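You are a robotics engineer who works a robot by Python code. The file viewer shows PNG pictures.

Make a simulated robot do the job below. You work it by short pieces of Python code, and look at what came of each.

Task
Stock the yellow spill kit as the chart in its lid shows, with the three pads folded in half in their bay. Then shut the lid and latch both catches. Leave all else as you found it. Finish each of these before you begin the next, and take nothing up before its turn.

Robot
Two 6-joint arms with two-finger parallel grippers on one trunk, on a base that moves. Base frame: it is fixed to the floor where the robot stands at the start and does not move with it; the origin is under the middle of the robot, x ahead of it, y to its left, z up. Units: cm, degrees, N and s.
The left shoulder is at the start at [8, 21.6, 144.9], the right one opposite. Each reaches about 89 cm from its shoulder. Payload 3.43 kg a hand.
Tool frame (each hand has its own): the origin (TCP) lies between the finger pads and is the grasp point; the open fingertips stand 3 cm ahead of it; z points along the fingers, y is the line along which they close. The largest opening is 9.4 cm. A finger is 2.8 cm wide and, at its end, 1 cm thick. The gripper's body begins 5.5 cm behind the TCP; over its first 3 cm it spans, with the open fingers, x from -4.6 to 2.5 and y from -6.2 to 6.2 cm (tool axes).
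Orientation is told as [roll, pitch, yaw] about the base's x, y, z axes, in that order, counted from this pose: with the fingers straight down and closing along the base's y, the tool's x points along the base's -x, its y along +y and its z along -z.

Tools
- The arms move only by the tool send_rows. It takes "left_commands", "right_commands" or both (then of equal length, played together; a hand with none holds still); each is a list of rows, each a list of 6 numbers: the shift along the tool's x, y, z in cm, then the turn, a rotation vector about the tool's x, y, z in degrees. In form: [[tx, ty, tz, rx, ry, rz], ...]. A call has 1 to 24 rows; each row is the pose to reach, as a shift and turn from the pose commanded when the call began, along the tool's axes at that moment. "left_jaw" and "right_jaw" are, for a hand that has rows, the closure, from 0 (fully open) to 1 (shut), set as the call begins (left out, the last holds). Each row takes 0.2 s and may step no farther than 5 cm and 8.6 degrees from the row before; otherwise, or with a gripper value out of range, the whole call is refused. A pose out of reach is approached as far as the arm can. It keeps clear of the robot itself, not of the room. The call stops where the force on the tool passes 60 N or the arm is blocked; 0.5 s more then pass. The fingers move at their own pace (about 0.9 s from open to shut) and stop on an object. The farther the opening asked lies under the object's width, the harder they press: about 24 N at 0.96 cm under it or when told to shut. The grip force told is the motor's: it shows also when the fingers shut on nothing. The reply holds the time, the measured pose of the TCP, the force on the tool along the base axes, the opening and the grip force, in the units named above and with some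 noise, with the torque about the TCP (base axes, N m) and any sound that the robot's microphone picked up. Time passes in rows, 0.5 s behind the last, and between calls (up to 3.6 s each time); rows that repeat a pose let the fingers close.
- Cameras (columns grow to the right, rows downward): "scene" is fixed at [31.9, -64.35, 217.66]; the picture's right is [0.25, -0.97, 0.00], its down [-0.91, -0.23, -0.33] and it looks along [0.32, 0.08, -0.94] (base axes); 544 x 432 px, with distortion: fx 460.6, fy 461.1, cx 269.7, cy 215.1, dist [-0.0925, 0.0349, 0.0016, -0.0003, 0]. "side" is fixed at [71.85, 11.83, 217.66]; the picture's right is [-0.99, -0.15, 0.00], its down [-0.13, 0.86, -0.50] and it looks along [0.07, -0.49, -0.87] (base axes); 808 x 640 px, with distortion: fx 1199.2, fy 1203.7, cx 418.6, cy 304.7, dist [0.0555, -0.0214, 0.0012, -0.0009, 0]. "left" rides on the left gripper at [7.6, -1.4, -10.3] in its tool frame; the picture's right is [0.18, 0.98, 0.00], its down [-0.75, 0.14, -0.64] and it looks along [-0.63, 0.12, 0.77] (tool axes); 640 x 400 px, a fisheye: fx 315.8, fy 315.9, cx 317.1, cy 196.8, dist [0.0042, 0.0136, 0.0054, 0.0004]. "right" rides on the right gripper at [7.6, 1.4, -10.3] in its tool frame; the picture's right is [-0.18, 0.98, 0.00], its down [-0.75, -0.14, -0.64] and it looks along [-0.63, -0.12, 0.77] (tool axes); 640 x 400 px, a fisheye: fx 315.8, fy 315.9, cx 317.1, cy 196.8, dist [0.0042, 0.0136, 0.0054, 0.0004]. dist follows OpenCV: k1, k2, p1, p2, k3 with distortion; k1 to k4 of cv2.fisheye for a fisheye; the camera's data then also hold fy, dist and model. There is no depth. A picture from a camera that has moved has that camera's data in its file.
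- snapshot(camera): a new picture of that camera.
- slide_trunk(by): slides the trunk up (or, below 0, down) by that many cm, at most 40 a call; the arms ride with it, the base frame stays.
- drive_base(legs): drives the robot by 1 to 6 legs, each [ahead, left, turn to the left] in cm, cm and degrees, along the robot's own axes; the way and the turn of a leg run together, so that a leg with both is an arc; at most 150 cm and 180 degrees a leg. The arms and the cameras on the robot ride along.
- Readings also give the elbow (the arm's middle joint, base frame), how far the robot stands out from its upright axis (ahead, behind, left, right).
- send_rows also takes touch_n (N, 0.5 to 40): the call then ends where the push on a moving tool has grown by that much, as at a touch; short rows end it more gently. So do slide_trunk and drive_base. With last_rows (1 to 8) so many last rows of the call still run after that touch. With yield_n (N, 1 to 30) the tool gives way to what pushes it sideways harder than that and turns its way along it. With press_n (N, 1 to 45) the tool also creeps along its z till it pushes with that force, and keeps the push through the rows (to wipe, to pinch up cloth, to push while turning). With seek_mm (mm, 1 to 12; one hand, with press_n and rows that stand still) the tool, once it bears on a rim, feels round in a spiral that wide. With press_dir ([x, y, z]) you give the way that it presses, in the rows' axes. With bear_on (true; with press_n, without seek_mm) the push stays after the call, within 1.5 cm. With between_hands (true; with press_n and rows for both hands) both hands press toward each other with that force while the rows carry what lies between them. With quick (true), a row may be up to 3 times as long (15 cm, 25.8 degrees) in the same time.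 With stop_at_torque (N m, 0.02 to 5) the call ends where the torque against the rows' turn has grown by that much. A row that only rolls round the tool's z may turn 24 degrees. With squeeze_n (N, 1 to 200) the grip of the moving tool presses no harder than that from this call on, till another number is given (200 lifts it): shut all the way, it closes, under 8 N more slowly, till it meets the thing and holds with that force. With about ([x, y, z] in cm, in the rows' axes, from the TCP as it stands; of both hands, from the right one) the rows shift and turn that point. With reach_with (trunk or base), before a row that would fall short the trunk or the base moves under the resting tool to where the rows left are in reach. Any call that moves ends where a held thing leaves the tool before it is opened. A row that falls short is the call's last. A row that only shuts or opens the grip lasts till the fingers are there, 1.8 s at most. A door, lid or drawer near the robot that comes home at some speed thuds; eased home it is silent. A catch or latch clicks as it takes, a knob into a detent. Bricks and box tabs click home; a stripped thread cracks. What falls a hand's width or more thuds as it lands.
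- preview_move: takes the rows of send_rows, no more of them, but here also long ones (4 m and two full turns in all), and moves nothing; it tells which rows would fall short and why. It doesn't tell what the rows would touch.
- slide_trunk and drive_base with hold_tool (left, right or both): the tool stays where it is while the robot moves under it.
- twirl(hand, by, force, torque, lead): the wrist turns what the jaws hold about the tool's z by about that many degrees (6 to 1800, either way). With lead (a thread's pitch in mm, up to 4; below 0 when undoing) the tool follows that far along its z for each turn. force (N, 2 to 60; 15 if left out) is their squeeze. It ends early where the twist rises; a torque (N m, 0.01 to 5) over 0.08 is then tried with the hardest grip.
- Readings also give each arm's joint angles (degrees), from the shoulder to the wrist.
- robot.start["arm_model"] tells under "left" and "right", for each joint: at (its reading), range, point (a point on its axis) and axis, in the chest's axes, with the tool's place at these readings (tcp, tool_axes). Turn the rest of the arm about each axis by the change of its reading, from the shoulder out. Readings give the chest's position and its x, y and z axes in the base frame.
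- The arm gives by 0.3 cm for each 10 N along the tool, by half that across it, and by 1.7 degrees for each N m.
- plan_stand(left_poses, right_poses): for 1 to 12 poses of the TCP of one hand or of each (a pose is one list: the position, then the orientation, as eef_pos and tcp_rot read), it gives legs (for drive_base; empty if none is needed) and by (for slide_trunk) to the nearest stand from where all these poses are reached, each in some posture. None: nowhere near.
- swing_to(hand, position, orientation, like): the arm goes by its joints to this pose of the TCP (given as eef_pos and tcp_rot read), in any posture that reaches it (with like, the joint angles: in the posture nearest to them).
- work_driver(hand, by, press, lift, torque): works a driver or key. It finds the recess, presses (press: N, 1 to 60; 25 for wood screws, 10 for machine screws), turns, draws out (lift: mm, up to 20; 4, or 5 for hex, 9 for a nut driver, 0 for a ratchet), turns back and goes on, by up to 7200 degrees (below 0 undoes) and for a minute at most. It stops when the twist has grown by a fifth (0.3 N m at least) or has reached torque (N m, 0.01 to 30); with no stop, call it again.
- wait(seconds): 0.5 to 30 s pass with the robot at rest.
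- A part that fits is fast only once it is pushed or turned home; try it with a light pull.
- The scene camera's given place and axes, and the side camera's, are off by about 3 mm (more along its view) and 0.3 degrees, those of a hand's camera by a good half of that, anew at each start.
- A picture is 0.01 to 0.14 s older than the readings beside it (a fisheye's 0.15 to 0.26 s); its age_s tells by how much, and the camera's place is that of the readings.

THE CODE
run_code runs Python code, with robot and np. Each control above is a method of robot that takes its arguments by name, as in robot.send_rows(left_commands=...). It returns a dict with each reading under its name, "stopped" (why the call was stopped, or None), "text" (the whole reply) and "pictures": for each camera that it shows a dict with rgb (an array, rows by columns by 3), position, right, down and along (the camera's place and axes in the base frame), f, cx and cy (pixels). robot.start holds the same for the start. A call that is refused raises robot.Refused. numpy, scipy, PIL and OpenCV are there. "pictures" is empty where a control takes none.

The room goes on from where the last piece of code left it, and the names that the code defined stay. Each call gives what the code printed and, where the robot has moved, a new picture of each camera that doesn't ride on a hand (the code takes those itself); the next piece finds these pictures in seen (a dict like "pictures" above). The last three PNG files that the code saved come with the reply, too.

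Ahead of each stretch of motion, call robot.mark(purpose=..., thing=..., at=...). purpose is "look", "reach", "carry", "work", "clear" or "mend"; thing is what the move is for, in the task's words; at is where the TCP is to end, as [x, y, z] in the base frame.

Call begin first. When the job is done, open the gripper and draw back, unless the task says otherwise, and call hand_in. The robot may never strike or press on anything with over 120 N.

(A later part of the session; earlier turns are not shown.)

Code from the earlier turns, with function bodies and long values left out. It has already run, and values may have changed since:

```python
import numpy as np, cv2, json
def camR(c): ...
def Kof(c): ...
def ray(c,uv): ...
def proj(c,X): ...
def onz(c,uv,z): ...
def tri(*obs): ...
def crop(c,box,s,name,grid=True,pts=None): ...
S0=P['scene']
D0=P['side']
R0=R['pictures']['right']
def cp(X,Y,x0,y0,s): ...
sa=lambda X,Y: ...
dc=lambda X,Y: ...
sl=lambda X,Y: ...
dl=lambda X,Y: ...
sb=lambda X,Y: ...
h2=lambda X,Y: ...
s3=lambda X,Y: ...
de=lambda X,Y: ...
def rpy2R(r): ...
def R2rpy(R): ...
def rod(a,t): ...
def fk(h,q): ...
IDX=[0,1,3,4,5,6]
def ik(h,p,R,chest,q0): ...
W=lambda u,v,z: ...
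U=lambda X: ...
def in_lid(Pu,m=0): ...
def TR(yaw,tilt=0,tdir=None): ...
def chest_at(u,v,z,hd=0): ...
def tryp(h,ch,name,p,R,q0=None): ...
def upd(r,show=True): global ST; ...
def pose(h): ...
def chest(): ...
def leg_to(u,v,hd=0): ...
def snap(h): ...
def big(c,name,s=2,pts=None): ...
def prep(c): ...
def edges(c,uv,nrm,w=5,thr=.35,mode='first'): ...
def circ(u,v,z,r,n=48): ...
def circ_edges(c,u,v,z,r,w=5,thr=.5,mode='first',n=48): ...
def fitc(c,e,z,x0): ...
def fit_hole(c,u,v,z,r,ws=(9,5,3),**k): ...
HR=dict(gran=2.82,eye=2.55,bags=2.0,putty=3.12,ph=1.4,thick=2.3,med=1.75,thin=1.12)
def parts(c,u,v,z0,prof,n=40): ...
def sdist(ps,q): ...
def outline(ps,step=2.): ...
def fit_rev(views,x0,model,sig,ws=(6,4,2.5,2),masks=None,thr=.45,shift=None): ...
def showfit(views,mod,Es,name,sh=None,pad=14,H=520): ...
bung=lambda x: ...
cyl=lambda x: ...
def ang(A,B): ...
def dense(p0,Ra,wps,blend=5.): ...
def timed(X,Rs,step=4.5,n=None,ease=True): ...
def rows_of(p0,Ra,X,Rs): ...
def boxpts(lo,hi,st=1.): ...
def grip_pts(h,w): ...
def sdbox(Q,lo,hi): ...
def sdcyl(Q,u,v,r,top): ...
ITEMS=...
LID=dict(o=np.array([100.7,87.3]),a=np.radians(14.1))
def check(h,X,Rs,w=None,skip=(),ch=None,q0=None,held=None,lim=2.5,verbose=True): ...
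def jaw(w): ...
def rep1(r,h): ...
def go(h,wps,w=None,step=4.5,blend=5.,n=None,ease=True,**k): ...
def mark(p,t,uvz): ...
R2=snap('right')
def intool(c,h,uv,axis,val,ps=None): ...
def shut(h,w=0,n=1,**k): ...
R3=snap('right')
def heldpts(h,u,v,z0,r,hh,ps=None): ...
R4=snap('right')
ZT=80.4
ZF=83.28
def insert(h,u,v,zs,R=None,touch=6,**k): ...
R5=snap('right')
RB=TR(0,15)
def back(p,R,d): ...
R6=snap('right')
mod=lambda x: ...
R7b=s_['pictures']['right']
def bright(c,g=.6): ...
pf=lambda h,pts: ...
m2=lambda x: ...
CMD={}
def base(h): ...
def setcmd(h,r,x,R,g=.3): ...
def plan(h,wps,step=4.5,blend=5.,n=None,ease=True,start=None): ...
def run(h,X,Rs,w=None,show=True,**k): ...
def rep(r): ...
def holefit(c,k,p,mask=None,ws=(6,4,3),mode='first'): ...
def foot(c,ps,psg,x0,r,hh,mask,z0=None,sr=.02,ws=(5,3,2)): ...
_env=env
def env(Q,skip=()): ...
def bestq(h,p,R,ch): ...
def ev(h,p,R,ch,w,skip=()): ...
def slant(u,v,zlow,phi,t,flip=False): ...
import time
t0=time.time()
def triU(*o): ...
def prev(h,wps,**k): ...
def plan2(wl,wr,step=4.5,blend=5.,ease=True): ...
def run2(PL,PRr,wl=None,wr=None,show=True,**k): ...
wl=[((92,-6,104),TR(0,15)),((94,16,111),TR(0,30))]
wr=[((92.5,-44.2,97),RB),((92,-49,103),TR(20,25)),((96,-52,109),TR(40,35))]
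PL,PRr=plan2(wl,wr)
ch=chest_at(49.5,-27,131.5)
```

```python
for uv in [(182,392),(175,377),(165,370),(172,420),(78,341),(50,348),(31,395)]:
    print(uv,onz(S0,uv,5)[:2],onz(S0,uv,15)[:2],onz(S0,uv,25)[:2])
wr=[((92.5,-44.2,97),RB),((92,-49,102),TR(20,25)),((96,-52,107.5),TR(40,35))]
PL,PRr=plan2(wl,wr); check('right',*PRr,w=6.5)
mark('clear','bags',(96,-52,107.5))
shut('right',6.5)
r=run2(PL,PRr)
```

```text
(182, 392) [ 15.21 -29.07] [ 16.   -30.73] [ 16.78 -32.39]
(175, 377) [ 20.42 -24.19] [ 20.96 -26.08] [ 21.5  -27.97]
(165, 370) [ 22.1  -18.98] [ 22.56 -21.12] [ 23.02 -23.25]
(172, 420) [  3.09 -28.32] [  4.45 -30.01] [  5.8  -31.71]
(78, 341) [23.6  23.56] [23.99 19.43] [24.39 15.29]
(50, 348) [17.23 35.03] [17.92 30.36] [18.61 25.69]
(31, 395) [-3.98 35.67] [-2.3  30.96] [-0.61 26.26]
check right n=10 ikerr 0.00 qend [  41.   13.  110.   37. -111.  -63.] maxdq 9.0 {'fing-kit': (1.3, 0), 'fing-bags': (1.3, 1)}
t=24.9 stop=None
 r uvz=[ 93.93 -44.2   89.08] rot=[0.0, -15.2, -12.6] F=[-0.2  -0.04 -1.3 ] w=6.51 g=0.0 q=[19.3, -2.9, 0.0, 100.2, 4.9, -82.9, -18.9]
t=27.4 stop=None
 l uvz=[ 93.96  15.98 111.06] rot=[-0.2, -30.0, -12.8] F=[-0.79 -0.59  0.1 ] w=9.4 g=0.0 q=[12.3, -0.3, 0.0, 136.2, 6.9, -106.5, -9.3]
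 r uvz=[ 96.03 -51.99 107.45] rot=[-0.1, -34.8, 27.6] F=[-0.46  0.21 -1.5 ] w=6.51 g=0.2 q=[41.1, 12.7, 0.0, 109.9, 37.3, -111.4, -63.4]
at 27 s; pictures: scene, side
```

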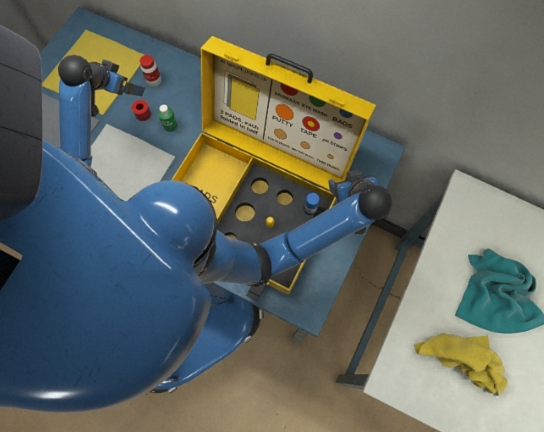

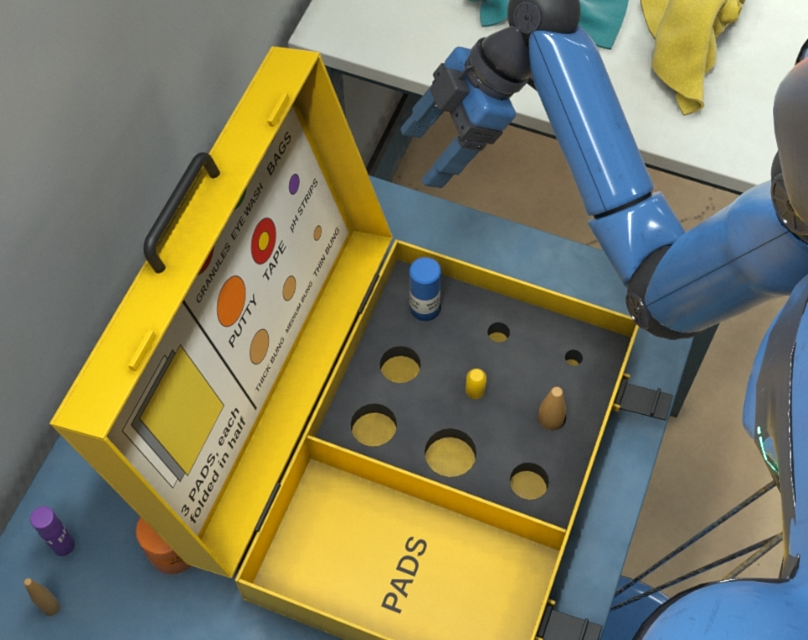

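```python
L2=snap('left');R10=snap('right'); big(L2,'l.png');big(R10,'r.png')
print('leg', triU((R0,h2(523,68)),(S0,s3(880,1018))), triU((R0,h2(502,70)),(S0,s3(903,1027))))
for v0,hd in((-23.5,0),(-24,0),(-25,8)):
  ch=chest_at(50,v0,131,hd)
  for phi,t in((85,38),(88,38),(85,42),(88,42)):
    p,R=slant(117.35,-46.4,82.9,phi,t); q=bestq('right',W(*p),R,ch); print(v0,hd,phi,t,end=' '); check('right',[W(*p)],[R],w=6.2,skip=('thick','table'),ch=ch,q0=q,lim=3)
```

```text
leg (array([ 64.71, -58.26,  -7.85]), [0.2, 0.2]) (array([ 65.04, -62.15,  -7.74]), [0.27, 0.27])
-23.5 0 85 38 check right n=1 ikerr 0.00 qend [  14.   46.   39.   37.  -92. -100.] maxdq 0 {'body-lid': (1.4, 0), 'fore-lid': (1.4, 0)}
-23.5 0 88 38 check right n=1 ikerr 0.00 qend [  14.   49.   34.   37.  -92. -104.] maxdq 0 {'body-lid': (1.8, 0), 'fore-lid': (1.3, 0)}
-23.5 0 85 42 check right n=1 ikerr 0.00 qend [  15.   48.   34.   41.  -91. -103.] maxdq 0 {'body-lid': (1.8, 0), 'fore-lid': (2.4, 0)}
-23.5 0 88 42 check right n=1 ikerr 0.00 qend [  15.   51.   27.   41.  -90. -108.] maxdq 0 {'body-lid': (2.1, 0), 'fore-lid': (2.3, 0)}
-24 0 85 38 check right n=1 ikerr 0.00 qend [ 14.  46.  40.  38. -92. -99.] maxdq 0 {'body-lid': (1.4, 0), 'fore-lid': (1.6, 0)}
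-24 0 88 38 check right n=1 ikerr 0.00 qend [  14.   48.   35.   37.  -92. -103.] maxdq 0 {'body-lid': (1.8, 0), 'fore-lid': (1.4, 0)}
-24 0 85 42 check right n=1 ikerr 0.00 qend [  15.   47.   35.   41.  -91. -102.] maxdq 0 {'body-lid': (1.8, 0), 'fore-lid': (2.5, 0)}
-24 0 88 42 check right n=1 ikerr 0.00 qend [  15.   51.   28.   41.  -90. -107.] maxdq 0 {'body-lid': (2.1, 0), 'fore-lid': (2.4, 0)}
-25 8 85 38 check right n=1 ikerr 0.00 qend [ 23.  38.  54.  38. -98. -96.] maxdq 0 {'body-lid': (1.4, 0), 'fore-lid': (1.2, 0)}
-25 8 88 38 check right n=1 ikerr 0.00 qend [ 23.  40.  51.  37. -98. -99.] maxdq 0 {'body-lid': (1.8, 0), 'fore-lid': (1.1, 0)}
-25 8 85 42 check right n=1 ikerr 0.00 qend [ 24.  39.  51.  41. -97. -98.] maxdq 0 {'body-lid': (1.8, 0), 'fore-lid': (2.1, 0)}
-25 8 88 42 check right n=1 ikerr 0.00 qend [  24.   41.   47.   41.  -98. -102.] maxdq 0 {'body-lid': (2.1, 0), 'fore-lid': (2.0, 0)}
at 27 s; pictures: l.png, r.png
```

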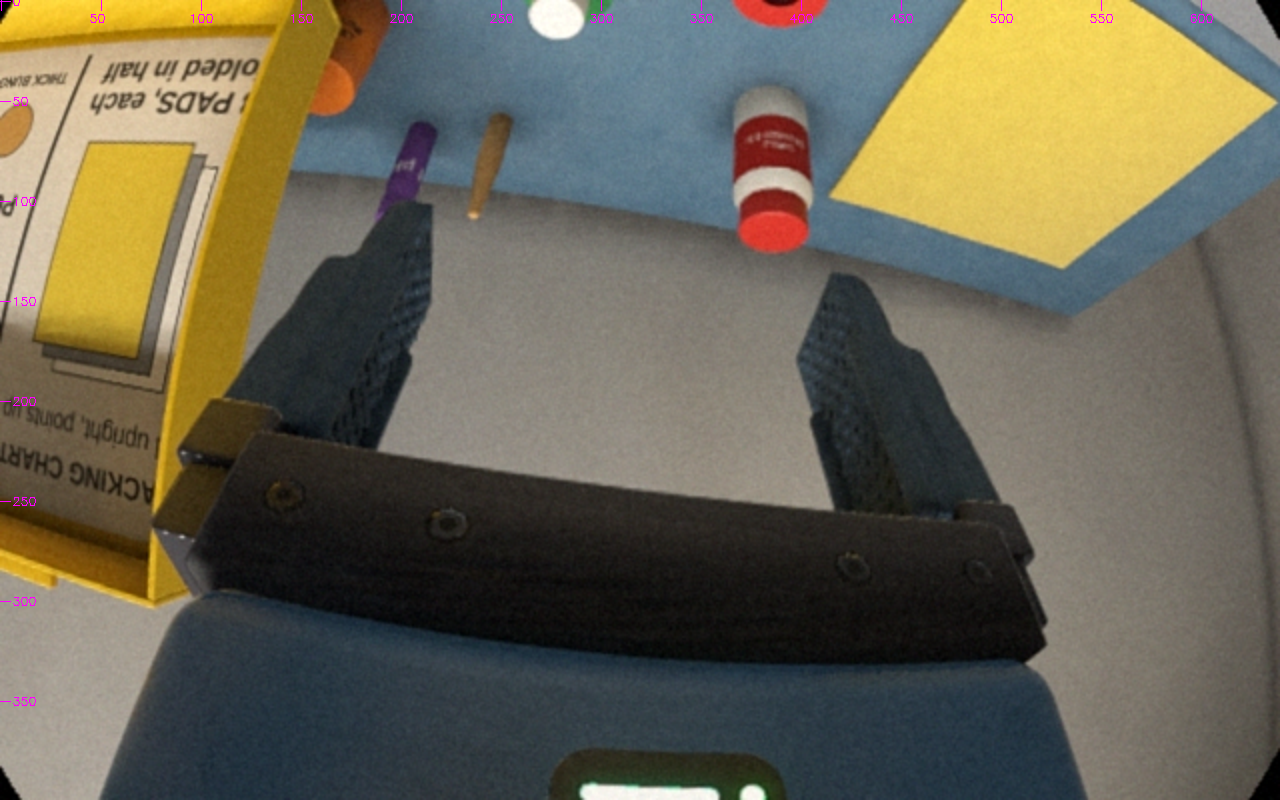

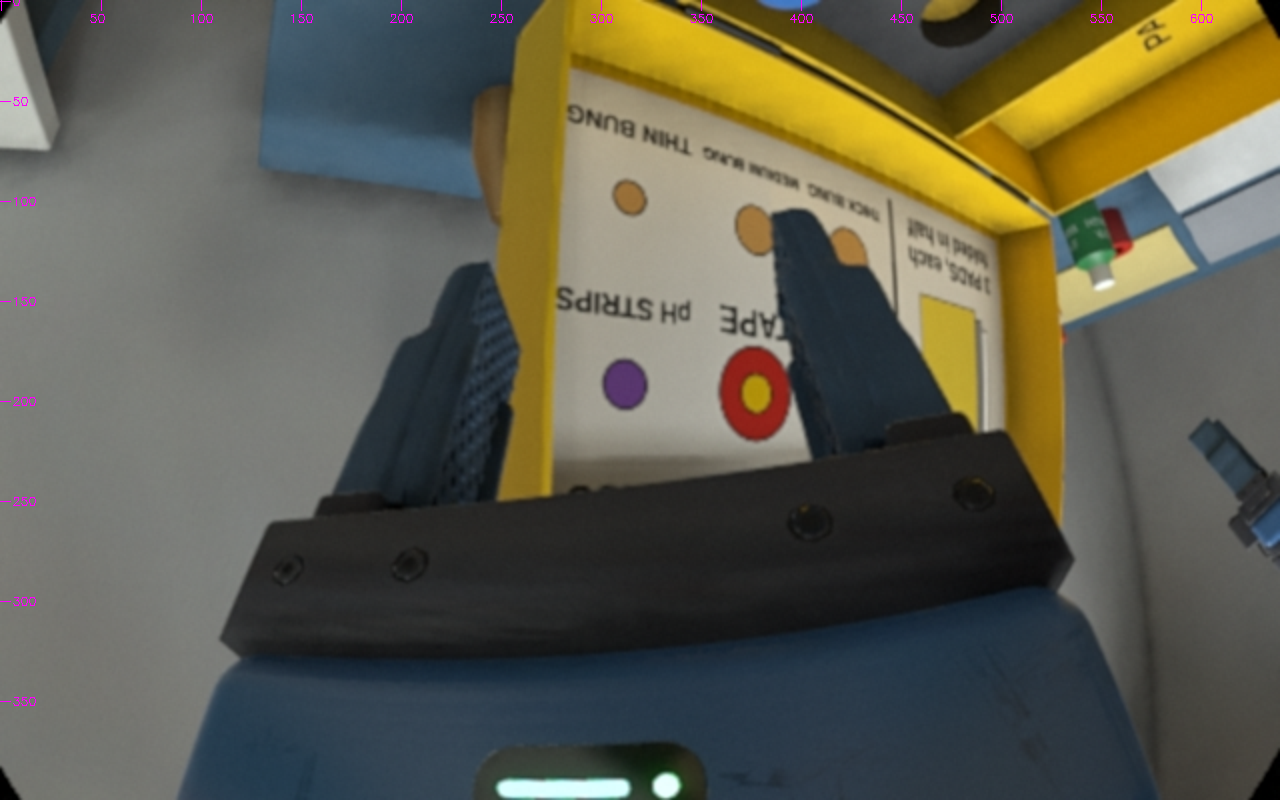

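```python
gT,RTk=slant(117.35,-46.4,82.9,87,40)
mark('reach','thick bung',gT)
r=upd(robot.drive_base(legs=[leg_to(49.7,-23.5)]),False); print(r['stopped'],U(r['chest position']),r['robot x, y, heading'])
r=upd(robot.slide_trunk(by=-13.5)); CMD={}; print(U(r['chest position']))
wp=[((110,-63,92.5),TR(70,38)),((117,-56.5,89),RTk)]
X,Rs=plan('right',wp); check('right',X,Rs,w=6.5)
check('right',*plan('right',[(gT,RTk)],start=(X[-1],Rs[-1]),step=2),w=6.3,q0=[14,47,0,35,40,-91,-103])
```

```text
None [ 49.68 -23.95 144.85] [43.05, -33.79, -13.1]
t=31.5 stop=None
 l uvz=[95.54  3.59 97.65] rot=[-0.1, -30.0, -13.2] F=[0.88 0.2  0.8 ] w=9.4 g=0.0 q=[12.2, -0.2, 0.0, 136.3, 6.7, -106.6, -9.1]
 r uvz=[ 97.01 -64.37  93.94] rot=[-0.1, -34.8, 27.0] F=[-0.56  1.11 -0.2 ] w=6.51 g=0.0 q=[41.1, 12.6, 0.0, 109.9, 37.2, -111.3, -63.4]
[ 49.64 -23.75 131.36]
check right n=8 ikerr 0.38 qend [  22.   61.   12.   37.  -89. -115.] maxdq 18.0 {}
check right n=7 ikerr 0.25 qend [  14.   51.   29.   39.  -89. -105.] maxdq 8.0 {'fing-thick': (1.0, 4), 'body-lid': (1.8, 6), 'body-thick': (1.6, 6), 'fore-lid': (2.0, 6), 'fing-table': (2.4, 6)}
at 31 s; pictures: scene, side
```

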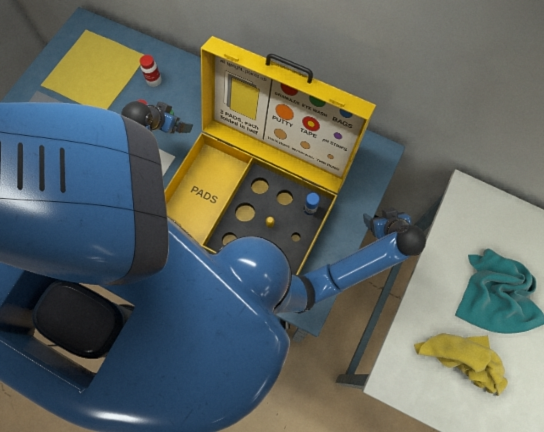

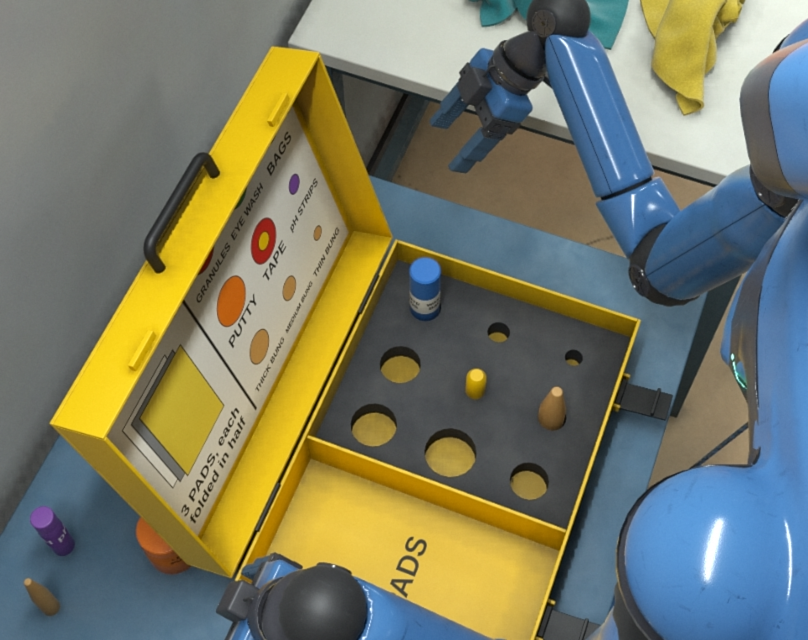

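```python
wp=[((109,-61.5,92.5),TR(66,38)),((116.2,-55,89.5),TR(81,40))]
X,Rs=plan('right',wp); e,_,qs=check('right',X,Rs,w=6.5)
if e<.05:
    r=run('right',X,Rs)
    R11=snap('right'); big(R11,'r.png')
    x,Es,sh=fit_rev([R11],[117.35,-46.3,ZT,2.1,4.6,9.6,.9],bung,np.array([1,1,.01,.2,1,.5,.3]),ws=(8,5,3,2)); print(x); XThick=x
    showfit([R11],bung(x),Es,'a.png')
```

```text
check right n=8 ikerr 0.00 qend [  22.   48.   41.   39.  -97. -101.] maxdq 12.0 {}
t=34.2 stop=None
 r uvz=[116.22 -55.07  89.53] rot=[0.3, -40.0, 68.1] F=[-0.48 -1.95 -0.8 ] w=6.51 g=0.0 q=[21.9, 47.8, 0.0, 40.8, 39.1, -97.3, -100.7]
[117.91 -46.78  80.4    2.15   4.14   9.2    1.6 ]
at 34 s; pictures: scene, side, r.png, a.png
```

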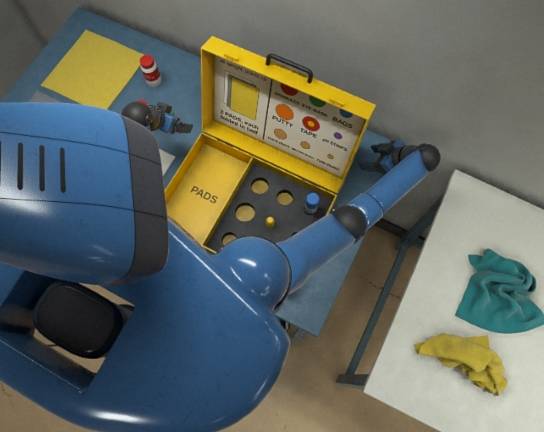

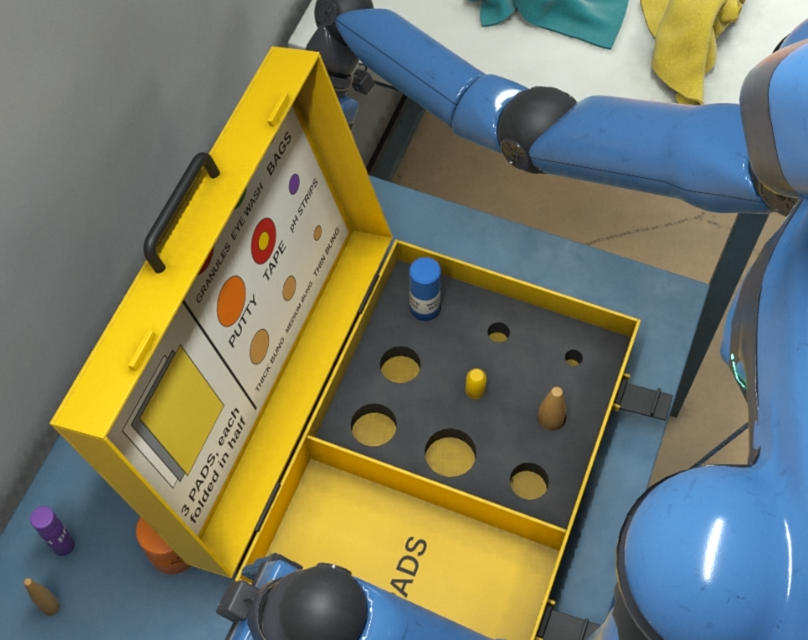

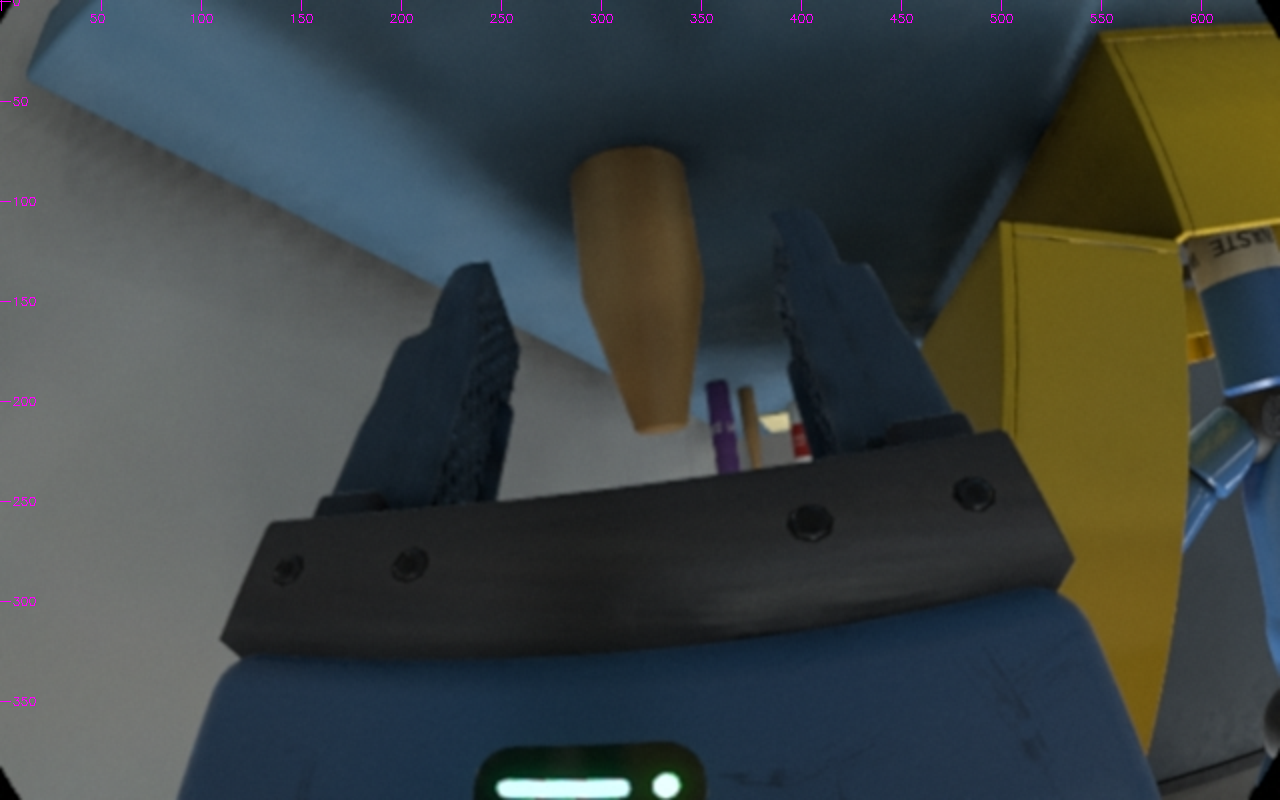

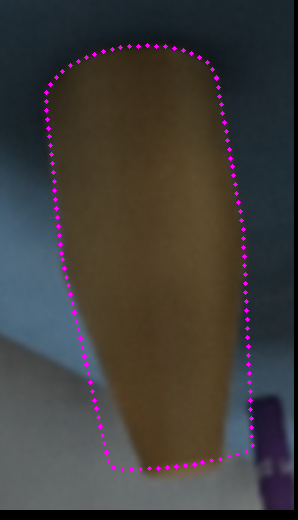

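```python
x,Es,sh=fit_rev([R11],[117.9,-46.7,ZT,2.1,4.6,9.5,.85],bung,np.array([1,1,.1,.1,.3,.3,.05]),ws=(4,3,2)); print(x); XThick=x
showfit([R11],bung(x),Es,'a.png')
ITEMS['thick']=(117.95,-46.55,2.1,90)
gT,RTk=slant(117.97,-46.55,82.9,84,40); print(gT)
X,Rs=plan('right',[((117.4,-52,87.5),RTk),(gT,RTk)],step=3,blend=2); e,_,_=check('right',X,Rs,w=6.5)
if e<.05:
    r=run('right',X,Rs)
    if not r['stopped']: r=shut('right',0)
R12=snap('right'); PR12=pose('right'); crop(bright(R12),(0,0,640,400),2,'r.png')
```

```text
[117.9  -46.79  80.41   2.14   4.68   9.49   0.84]
(np.float64(117.88053402466346), np.float64(-47.40121189560427), np.float64(86.09803598291809))
check right n=4 ikerr 0.00 qend [  14.   50.   30.   40.  -88. -103.] maxdq 7.0 {'fing-thick': (1.1, 2), 'body-lid': (2.1, 3), 'fing-table': (2.4, 3), 'body-thick': (1.7, 3), 'fore-lid': (2.0, 3)}
t=35.3 stop=None
 r uvz=[117.9  -47.43  86.06] rot=[0.0, -40.0, 71.5] F=[-1.16 -2.62 -1.8 ] w=6.51 g=0.1 q=[14.4, 50.4, 0.0, 29.3, 39.5, -87.6, -103.2]
t=36.6 stop=None
 r uvz=[117.85 -47.46  86.1 ] rot=[0.1, -40.0, 71.5] F=[-2.37 -1.76 -1.9 ] w=4.26 g=24.0 q=[14.5, 50.3, 0.0, 29.6, 39.5, -87.8, -103.1]
at 37 s; pictures: scene, side, a.png, r.png
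```

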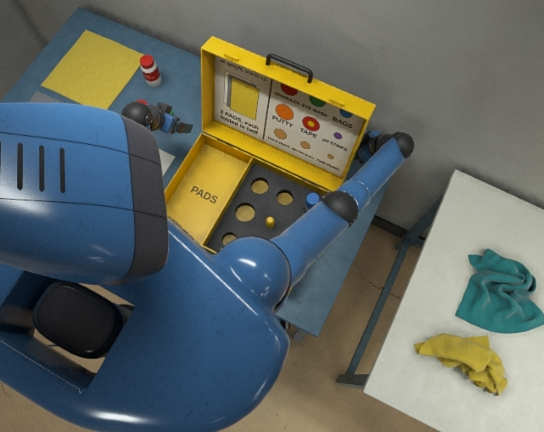

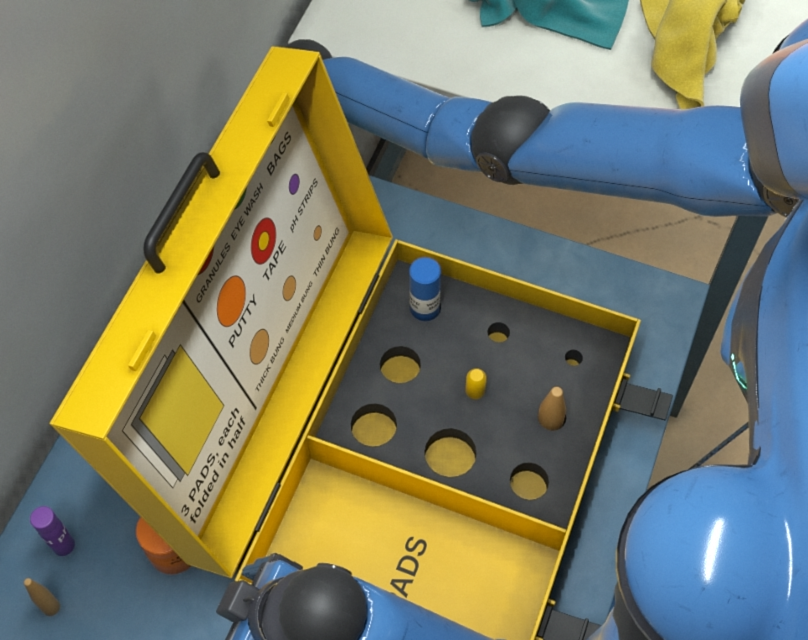

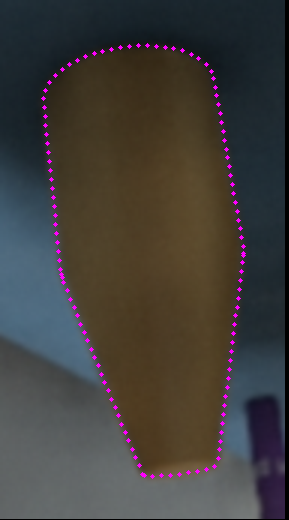

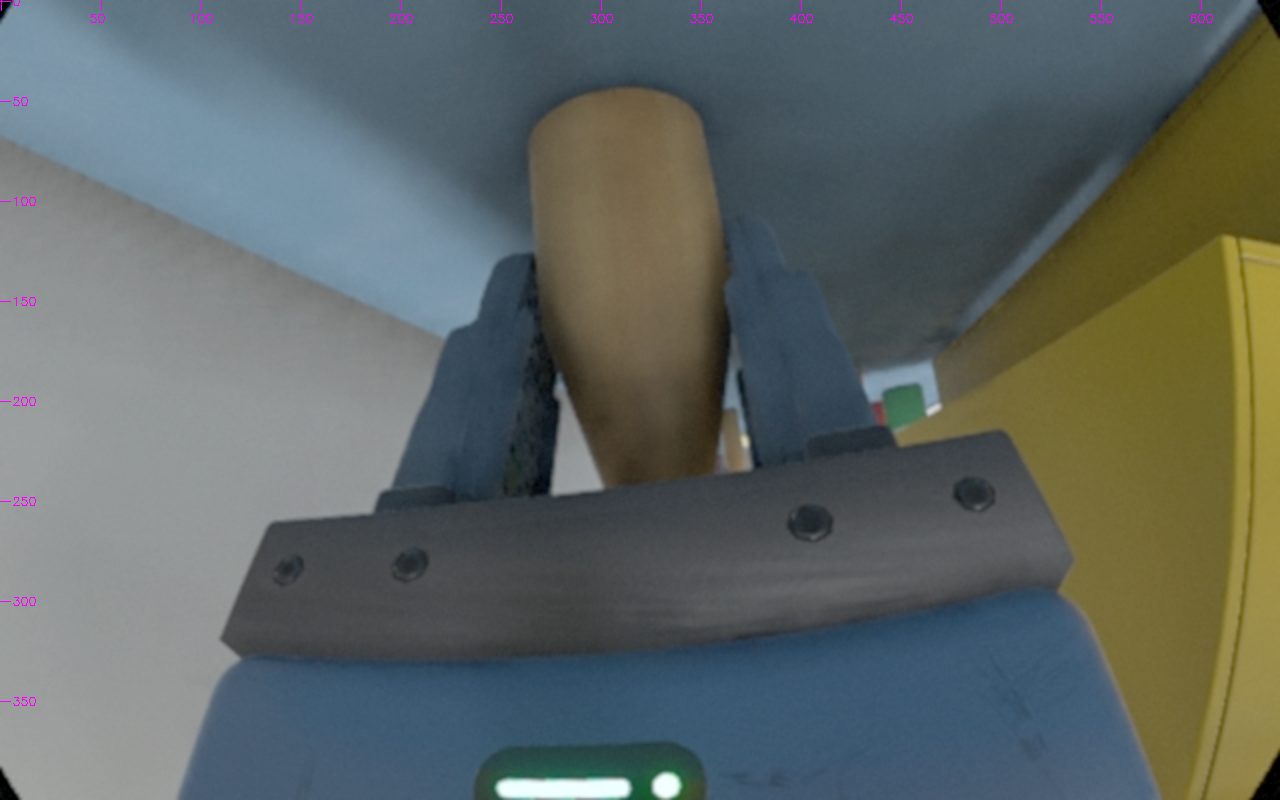

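```python
x,z,md,Es=foot(R12,PR12,PR12,(117.9,-46.75),2.14,4.6,lambda q:q[:,1]<110); print(x,x[:2]-U(PR12[0])[:2])
FT=(W(x[0],x[1],ZT)-PR12[0])@PR12[1]; print('foot in tool',FT)
HP=heldpts('right',x[0],x[1],ZT,2.14,5)
def tcp_for(uvz,R,F): return tuple(U(W(*uvz)-R@F))
for (u0,v0) in((49.6,-23.75),(48,-12),(44,-12),(42,-18)):
  for phi in(-10,0,12):
    R=TR(phi,40); p=tcp_for((73.85,-26.5,80.9),R,FT)
    sft=np.array([49.6-u0,-23.75-v0,0]); p2=np.array(p)+sft
    print(u0,v0,phi,ev('right',p,R,chest_at(u0,v0,131.4),5.4,('thick',)),prev('right',[((100,-60,98),TR(50,40)),(tuple(p2+[6,-8,10]),TR(phi,40)),(tuple(p2+[0,0,9]),R),(tuple(p2),R)])[:230])
```

```text
[117.81 -46.72   2.14] [-0.04  0.75]
foot in tool [3.1  0.11 4.84]
49.6 -23.75 -10 (np.float64(0.0), 0.5, ('fing', 'kit'), [-83, -22, 129, -42, -105, 81]) right hand would fall short: row 2, 3, 4 (row 2: joint 3 at its end (1 is at the shoulder); short by 15.5 cm and 28.0 degrees; no clear posture reaches the last pose from here; it does with the base -7.1 cm ahead and 7.1 to the le
49.6 -23.75 0 (np.float64(0.0), 0.9, ('fing', 'kit'), [-83, -26, 132, -40, -97, 74]) right hand would fall short: row 2, 3, 4 (row 2: joint 3 at its end (1 is at the shoulder); short by 14.8 cm and 22.0 degrees; no clear posture reaches the last pose from here; it does with the base -7.1 cm ahead and 7.1 to the le
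49.6 -23.75 12 (np.float64(0.0), 1.0, ('fing', 'kit'), [-80, -31, 135, -37, -87, 65]) right hand would fall short: row 2, 3, 4 (row 2: joint 3 at its end (1 is at the shoulder); short by 13.6 cm and 16.0 degrees; no clear posture reaches the last pose from here; it does with the base 0.0 cm ahead and 10.0 to the le
48 -12 -10 (np.float64(0.0), 0.5, ('fing', 'kit'), [-66, -42, 139, -39, -86, 75]) right hand would fall short: row 2, 3, 4 (row 2: joint 3 at its end (1 is at the shoulder); short by 8.8 cm and 22.0 degrees; no clear posture reaches the last pose from here; it does with the base 0.0 cm ahead and 10.0 to the lef
48 -12 0 (np.float64(0.0), 0.9, ('fing', 'kit'), [-60, -47, 141, -35, -74, 64]) right hand would fall short: row 2, 3, 4 (row 2: joint 3 at its end (1 is at the shoulder); short by 8.0 cm and 16.0 degrees; another posture of the arm reaches the last pose; with reach_with the robot looks for a place from which
48 -12 12 (np.float64(0.0), 1.0, ('fing', 'kit'), [-43, -51, 141, -23, -57, 38]) right hand would fall short: row 2, 3, 4 (row 2: the arm would meet the robot's body; short by 7.2 cm and 12.0 degrees; another posture of the arm reaches the last pose; with reach_with the robot looks for a place from which the r
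44 -12 -10 (np.float64(0.0), 0.5, ('fing', 'kit'), [-49, -38, 138, -34, -79, 60]) right hand would fall short: row 2, 3, 4 (row 2: joint 3 at its end (1 is at the shoulder); short by 5.8 cm and 17.0 degrees; another posture of the arm reaches the last pose; with reach_with the robot looks for a place from which
44 -12 0 (np.float64(0.0), 0.9, ('fing', 'kit'), [-41, -42, 139, -27, -67, 45]) right hand would fall short: row 2, 3, 4 (row 2: joint 3 at its end (1 is at the shoulder); short by 5.0 cm and 12.0 degrees; another posture of the arm reaches the last pose; with reach_with the robot looks for a place from which
44 -12 12 (np.float64(0.0), 1.0, ('fing', 'kit'), [-26, -44, 140, -11, -57, 17]) right hand would fall short: row 2, 3, 4 (row 2: joint 3 at its end (1 is at the shoulder); short by 3.8 cm and 7.0 degrees; another posture of the arm reaches the last pose; with reach_with the robot looks for a place from which 
42 -18 -10 (np.float64(0.0), 0.5, ('fing', 'kit'), [-57, -27, 132, -36, -88, 62]) right hand would fall short: row 2, 3 (row 2: joint 3 at its end (1 is at the shoulder); short by 5.8 cm and 15.0 degrees; another posture of the arm reaches the last pose; with reach_with the robot looks for a place from which th
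42 -18 0 (np.float64(0.0), 0.9, ('fing', 'kit'), [-52, -31, 134, -31, -78, 52]) right hand would fall short: row 2, 3, 4 (row 2: joint 3 at its end (1 is at the shoulder); short by 5.3 cm and 11.0 degrees; another posture of the arm reaches the last pose; with reach_with the robot looks for a place from which
42 -18 12 (np.float64(0.0), 1.0, ('fing', 'kit'), [-44, -34, 136, -22, -68, 34]) right hand would fall short: row 2, 3, 4 (row 2: joint 3 at its end (1 is at the shoulder); short by 4.2 cm and 7.0 degrees; another posture of the arm reaches the last pose; with reach_with the robot looks for a place from which
at 37 s; pictures: scene, side
```

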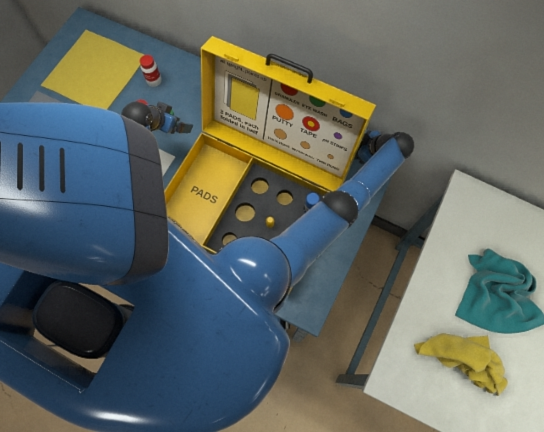

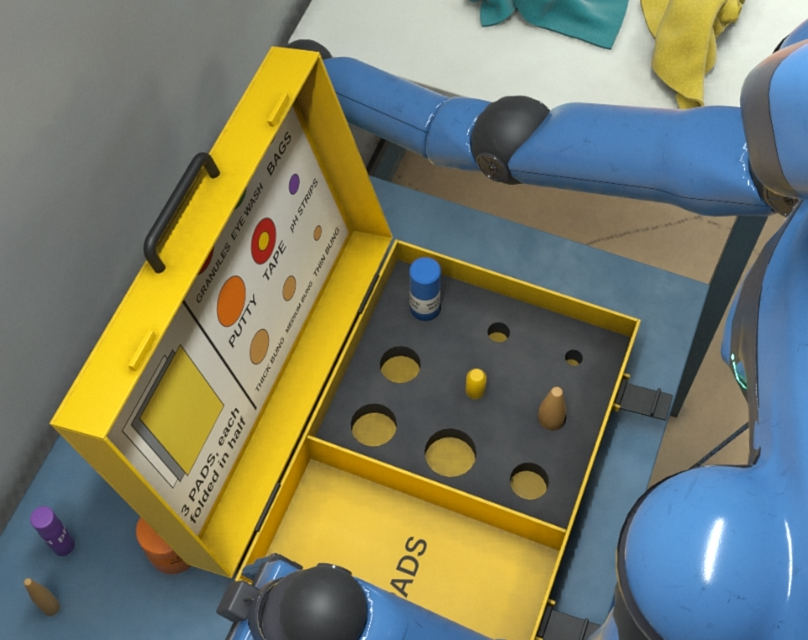

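```python
wp=[((117,-54,88.5),TR(82,40)),((109,-60.5,94),TR(55,40)),((96,-58,98),TR(10,40))]
X,Rs=plan('right',wp,blend=5); e,_,qs=check('right',X,Rs,held=HP,skip=('thick',))
Rp=TR(5,40); pp=tcp_for((73.85,-26.5,84.4),Rp,FT)
ch=chest_at(29,-10,131.4)
st=(X[-1]+W(29-49.6,-10+23.75,0),Rs[-1])
X2,Rs2=plan('right',[((73.5,-27.5,98),Rp),(pp,Rp)],start=st,blend=3); check('right',X2,Rs2,held=HP,skip=('thick',),ch=ch,q0=qs[-1])
sft=np.array([49.6-29,-23.75+10,0]); print(prev('right',wp+[(tuple(np.array((73.5,-27.5,98))+sft),Rp),(tuple(np.array(pp)+sft),Rp),(tuple(np.array(pp)+sft-[0,0,3.5]),Rp)]))
```

```text
check right n=13 ikerr 0.00 qend [ 30.  -0. 132.  25. -99. -29.] maxdq 16.0 {'body-lid': (2.3, 0), 'held-table': (0.7, 0)}
check right n=7 ikerr 0.00 qend [ -9. -17. 132.  -3. -75.   4.] maxdq 11.0 {'held-med': (1.9, 1), 'fing-kit': (2.0, 6), 'held-foam': (1.1, 6)}
every row is in reach
at 37 s; pictures: scene, side
```

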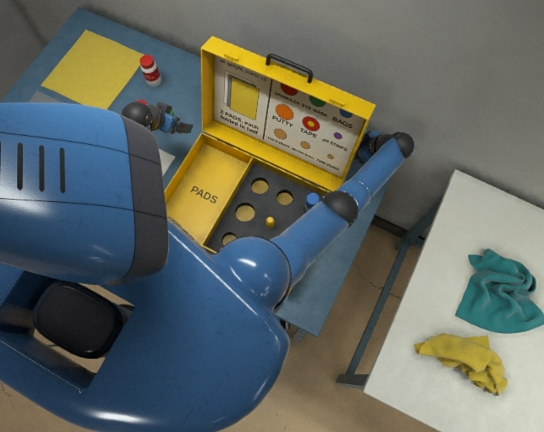

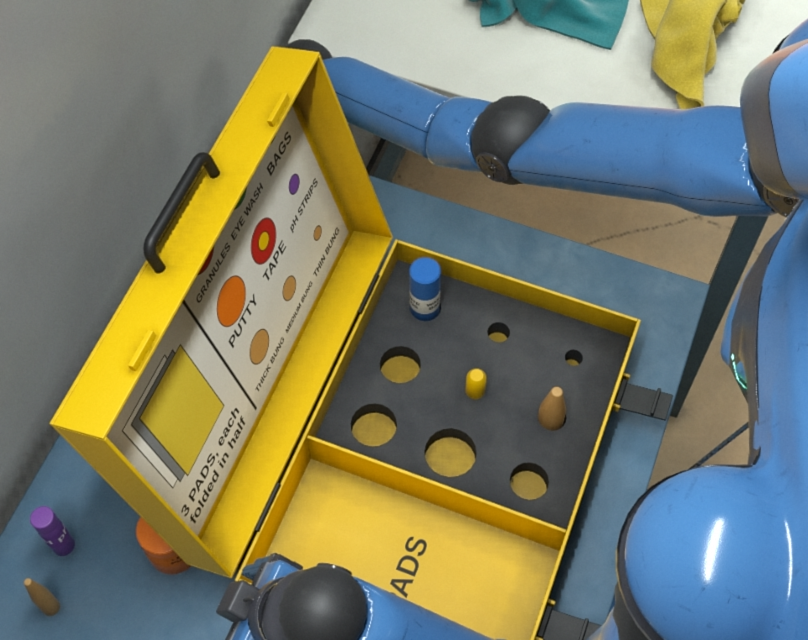

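```python
mark('carry','thick bung',tcp_for((73.85,-26.5,80.9),Rp,FT))
r=run('right',X,Rs)
assert not r['stopped']
r=upd(robot.drive_base(legs=[leg_to(29,-10)]),False); CMD={}; print(r['stopped'],U(r['chest position']),r['robot x, y, heading'])
pp=tcp_for((73.85,-26.5,85.2),Rp,FT)
X2,Rs2=plan('right',[((73.5,-27.5,98),Rp),(pp,Rp)],blend=3); check('right',X2,Rs2,held=HP,skip=('thick',))
r=run('right',X2,Rs2)
R13=snap('right'); PR13=pose('right')
HOL=dict(gran=(93.85,-26.5),eye=(93.85,-35.3),bags=(93.85,-44.1),putty=(83.85,-26.5),ph=(83.85,-44.1),thick=(73.85,-26.5),med=(73.85,-35.3),thin=(73.85,-44.1))
def holepts(c): return np.vstack([proj(c,circ(*HOL[k],ZF,HR[k],24)) for k in HOL])
crop(bright(R13),(0,0,640,300),2,'r.png',pts=holepts(R13))
```

```text
t=39.6 stop=None
 r uvz=[ 95.94 -58.06  98.04] rot=[-0.3, -40.2, -2.3] F=[ 0.25 -1.58 -1.3 ] w=4.26 g=24.1 q=[30.7, -0.5, 0.0, 132.7, 25.2, -98.6, -29.5]
None [ 28.9  -10.11 131.36] [26.06, -15.77, -11.9]
check right n=7 ikerr 0.00 qend [ -8. -17. 133.  -3. -77.   4.] maxdq 10.0 {'held-med': (1.9, 1), 'fing-kit': (2.2, 6), 'held-foam': (1.9, 6)}
t=44.4 stop=None
 r uvz=[ 73.18 -26.65  90.9 ] rot=[0.1, -39.8, -7.7] F=[ 0.67  0.66 -1.6 ] w=4.26 g=24.2 q=[-8.7, -16.7, 0.0, 133.6, -2.9, -77.2, 4.2]
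at 44 s; pictures: scene, side, r.png
```

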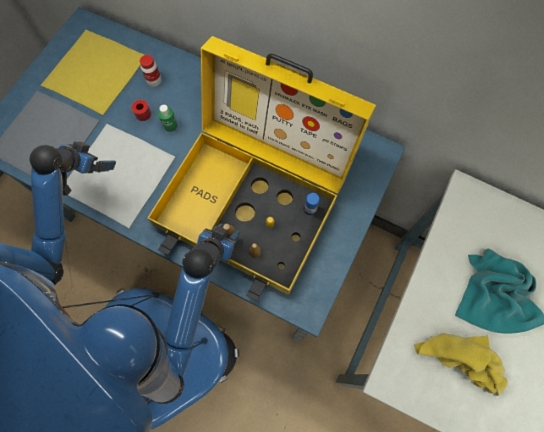

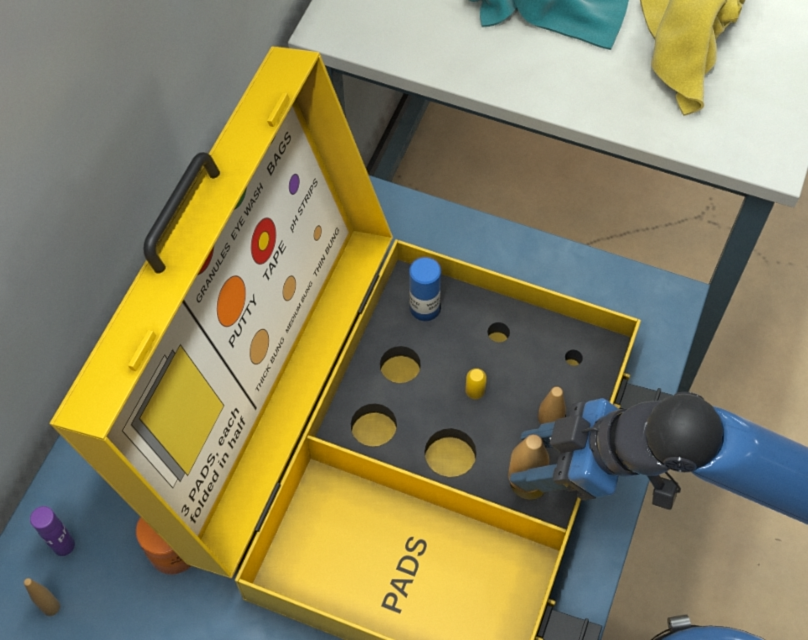

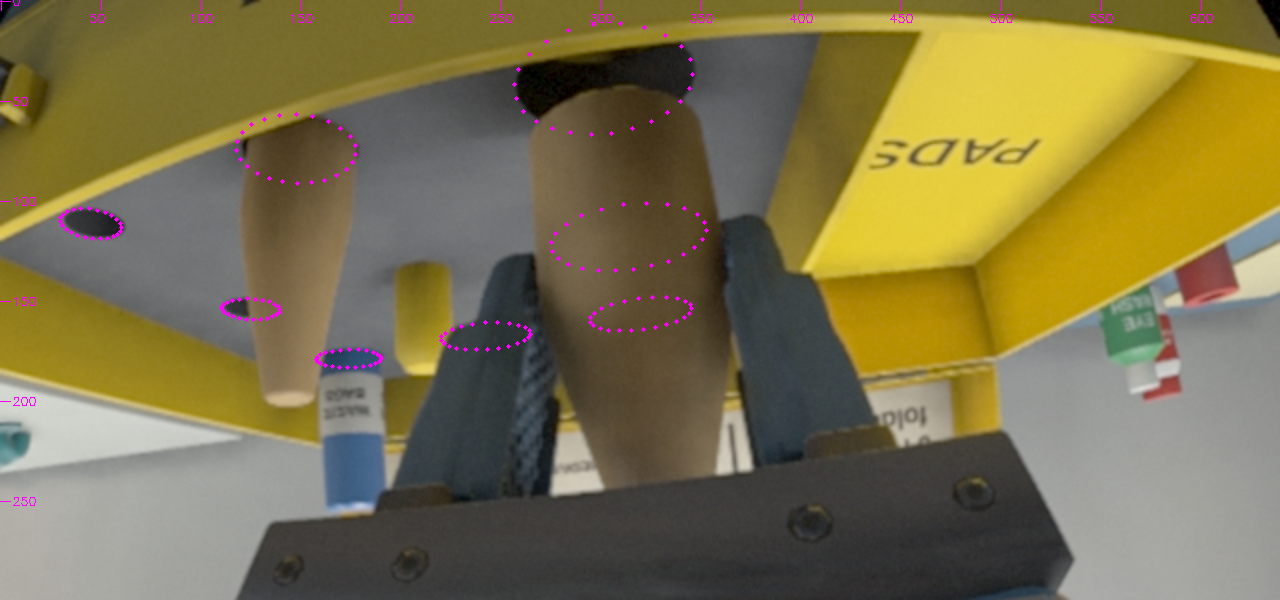

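```python
hq,m,e=holefit(R13,'thick',HOL['thick'],mask=lambda e:((e[:,0]<268)&(e[:,1]>36)&(e[:,1]<58))|((e[:,0]>338)&(e[:,1]>25)&(e[:,1]<48)),ws=(3,2)); print('thick',hq,m,len(e))
ht,m,e=holefit(R13,'thin',HOL['thin'],ws=(3,2)); print('thin',ht,m)
x,z,md,Es=foot(R13,PR13,PR12,(73.85,-26.5),2.14,4.6,lambda q:q[:,1]<110,ws=(3,2,2)); print('foot',x,z, U(PR13[0]+PR13[1]@FT))
d=(hq*2+ht+[0,17.6])/3-x[:2]; print(d)
t=U(base('right')[0])[:2]+d
if np.abs(d).max()<.4: r=insert('right',t[0],t[1],[90.2,89.4,88.5,87.6,86.9,86.45],R=base('right')[1])
```

```text
thick [ 73.77 -26.43] 0.016039868157771142 28
thin [ 73.83 -43.93] 0.04255706368134671
foot [ 73.68 -26.39   2.07] 85.20000000000002 [ 73.89 -26.47  85.2 ]
[ 0.11 -0.01]
t=45.9 stop=stopped in row 3 (right hand): the force on the tool changed by as much as was asked; the commanded pose now lies on the row's line, as far along as the tool got
 r uvz=[ 73.3  -26.64  89.43] rot=[0.1, -39.9, -7.7] F=[ 0.49 -0.81 -0.8 ] w=4.26 g=23.8 q=[-8.7, -17.4, 0.0, 131.3, -2.9, -74.1, 4.3]
at 46 s; pictures: scene, side
```

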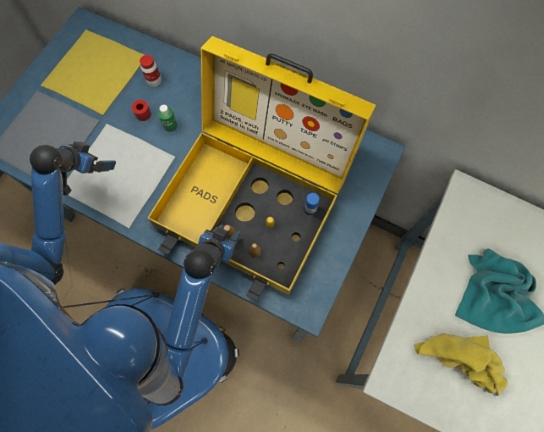

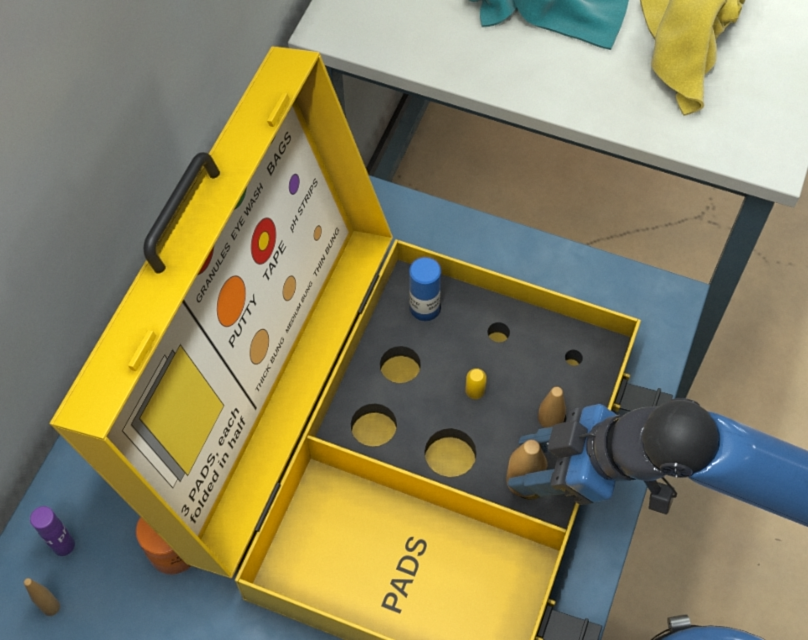

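```python
R14=snap('right'); PR14=pose('right'); f=U(PR14[0]+PR14[1]@FT); print(f)
a=crop(bright(R14),(240,10,380,130),8,'a.png',pts=np.vstack([proj(R14,circ(73.77,-26.43,ZF,2.3,32)),proj(R14,circ(f[0],f[1],f[2],2.14,60))]))
crop(bright(R12),(240,10,380,130),8,'b.png',pts=proj(R12,circ(117.81,-46.72,ZT,2.14,60)))
crop(bright(R13),(240,10,380,130),8,'c.png',pts=np.vstack([proj(R13,circ(73.77,-26.43,ZF,2.3,32)),proj(R13,circ(73.89,-26.47,85.2,2.14,60))]))
```

```text
[ 74.02 -26.46  83.73]
at 46 s; pictures: a.png, b.png, c.png
```

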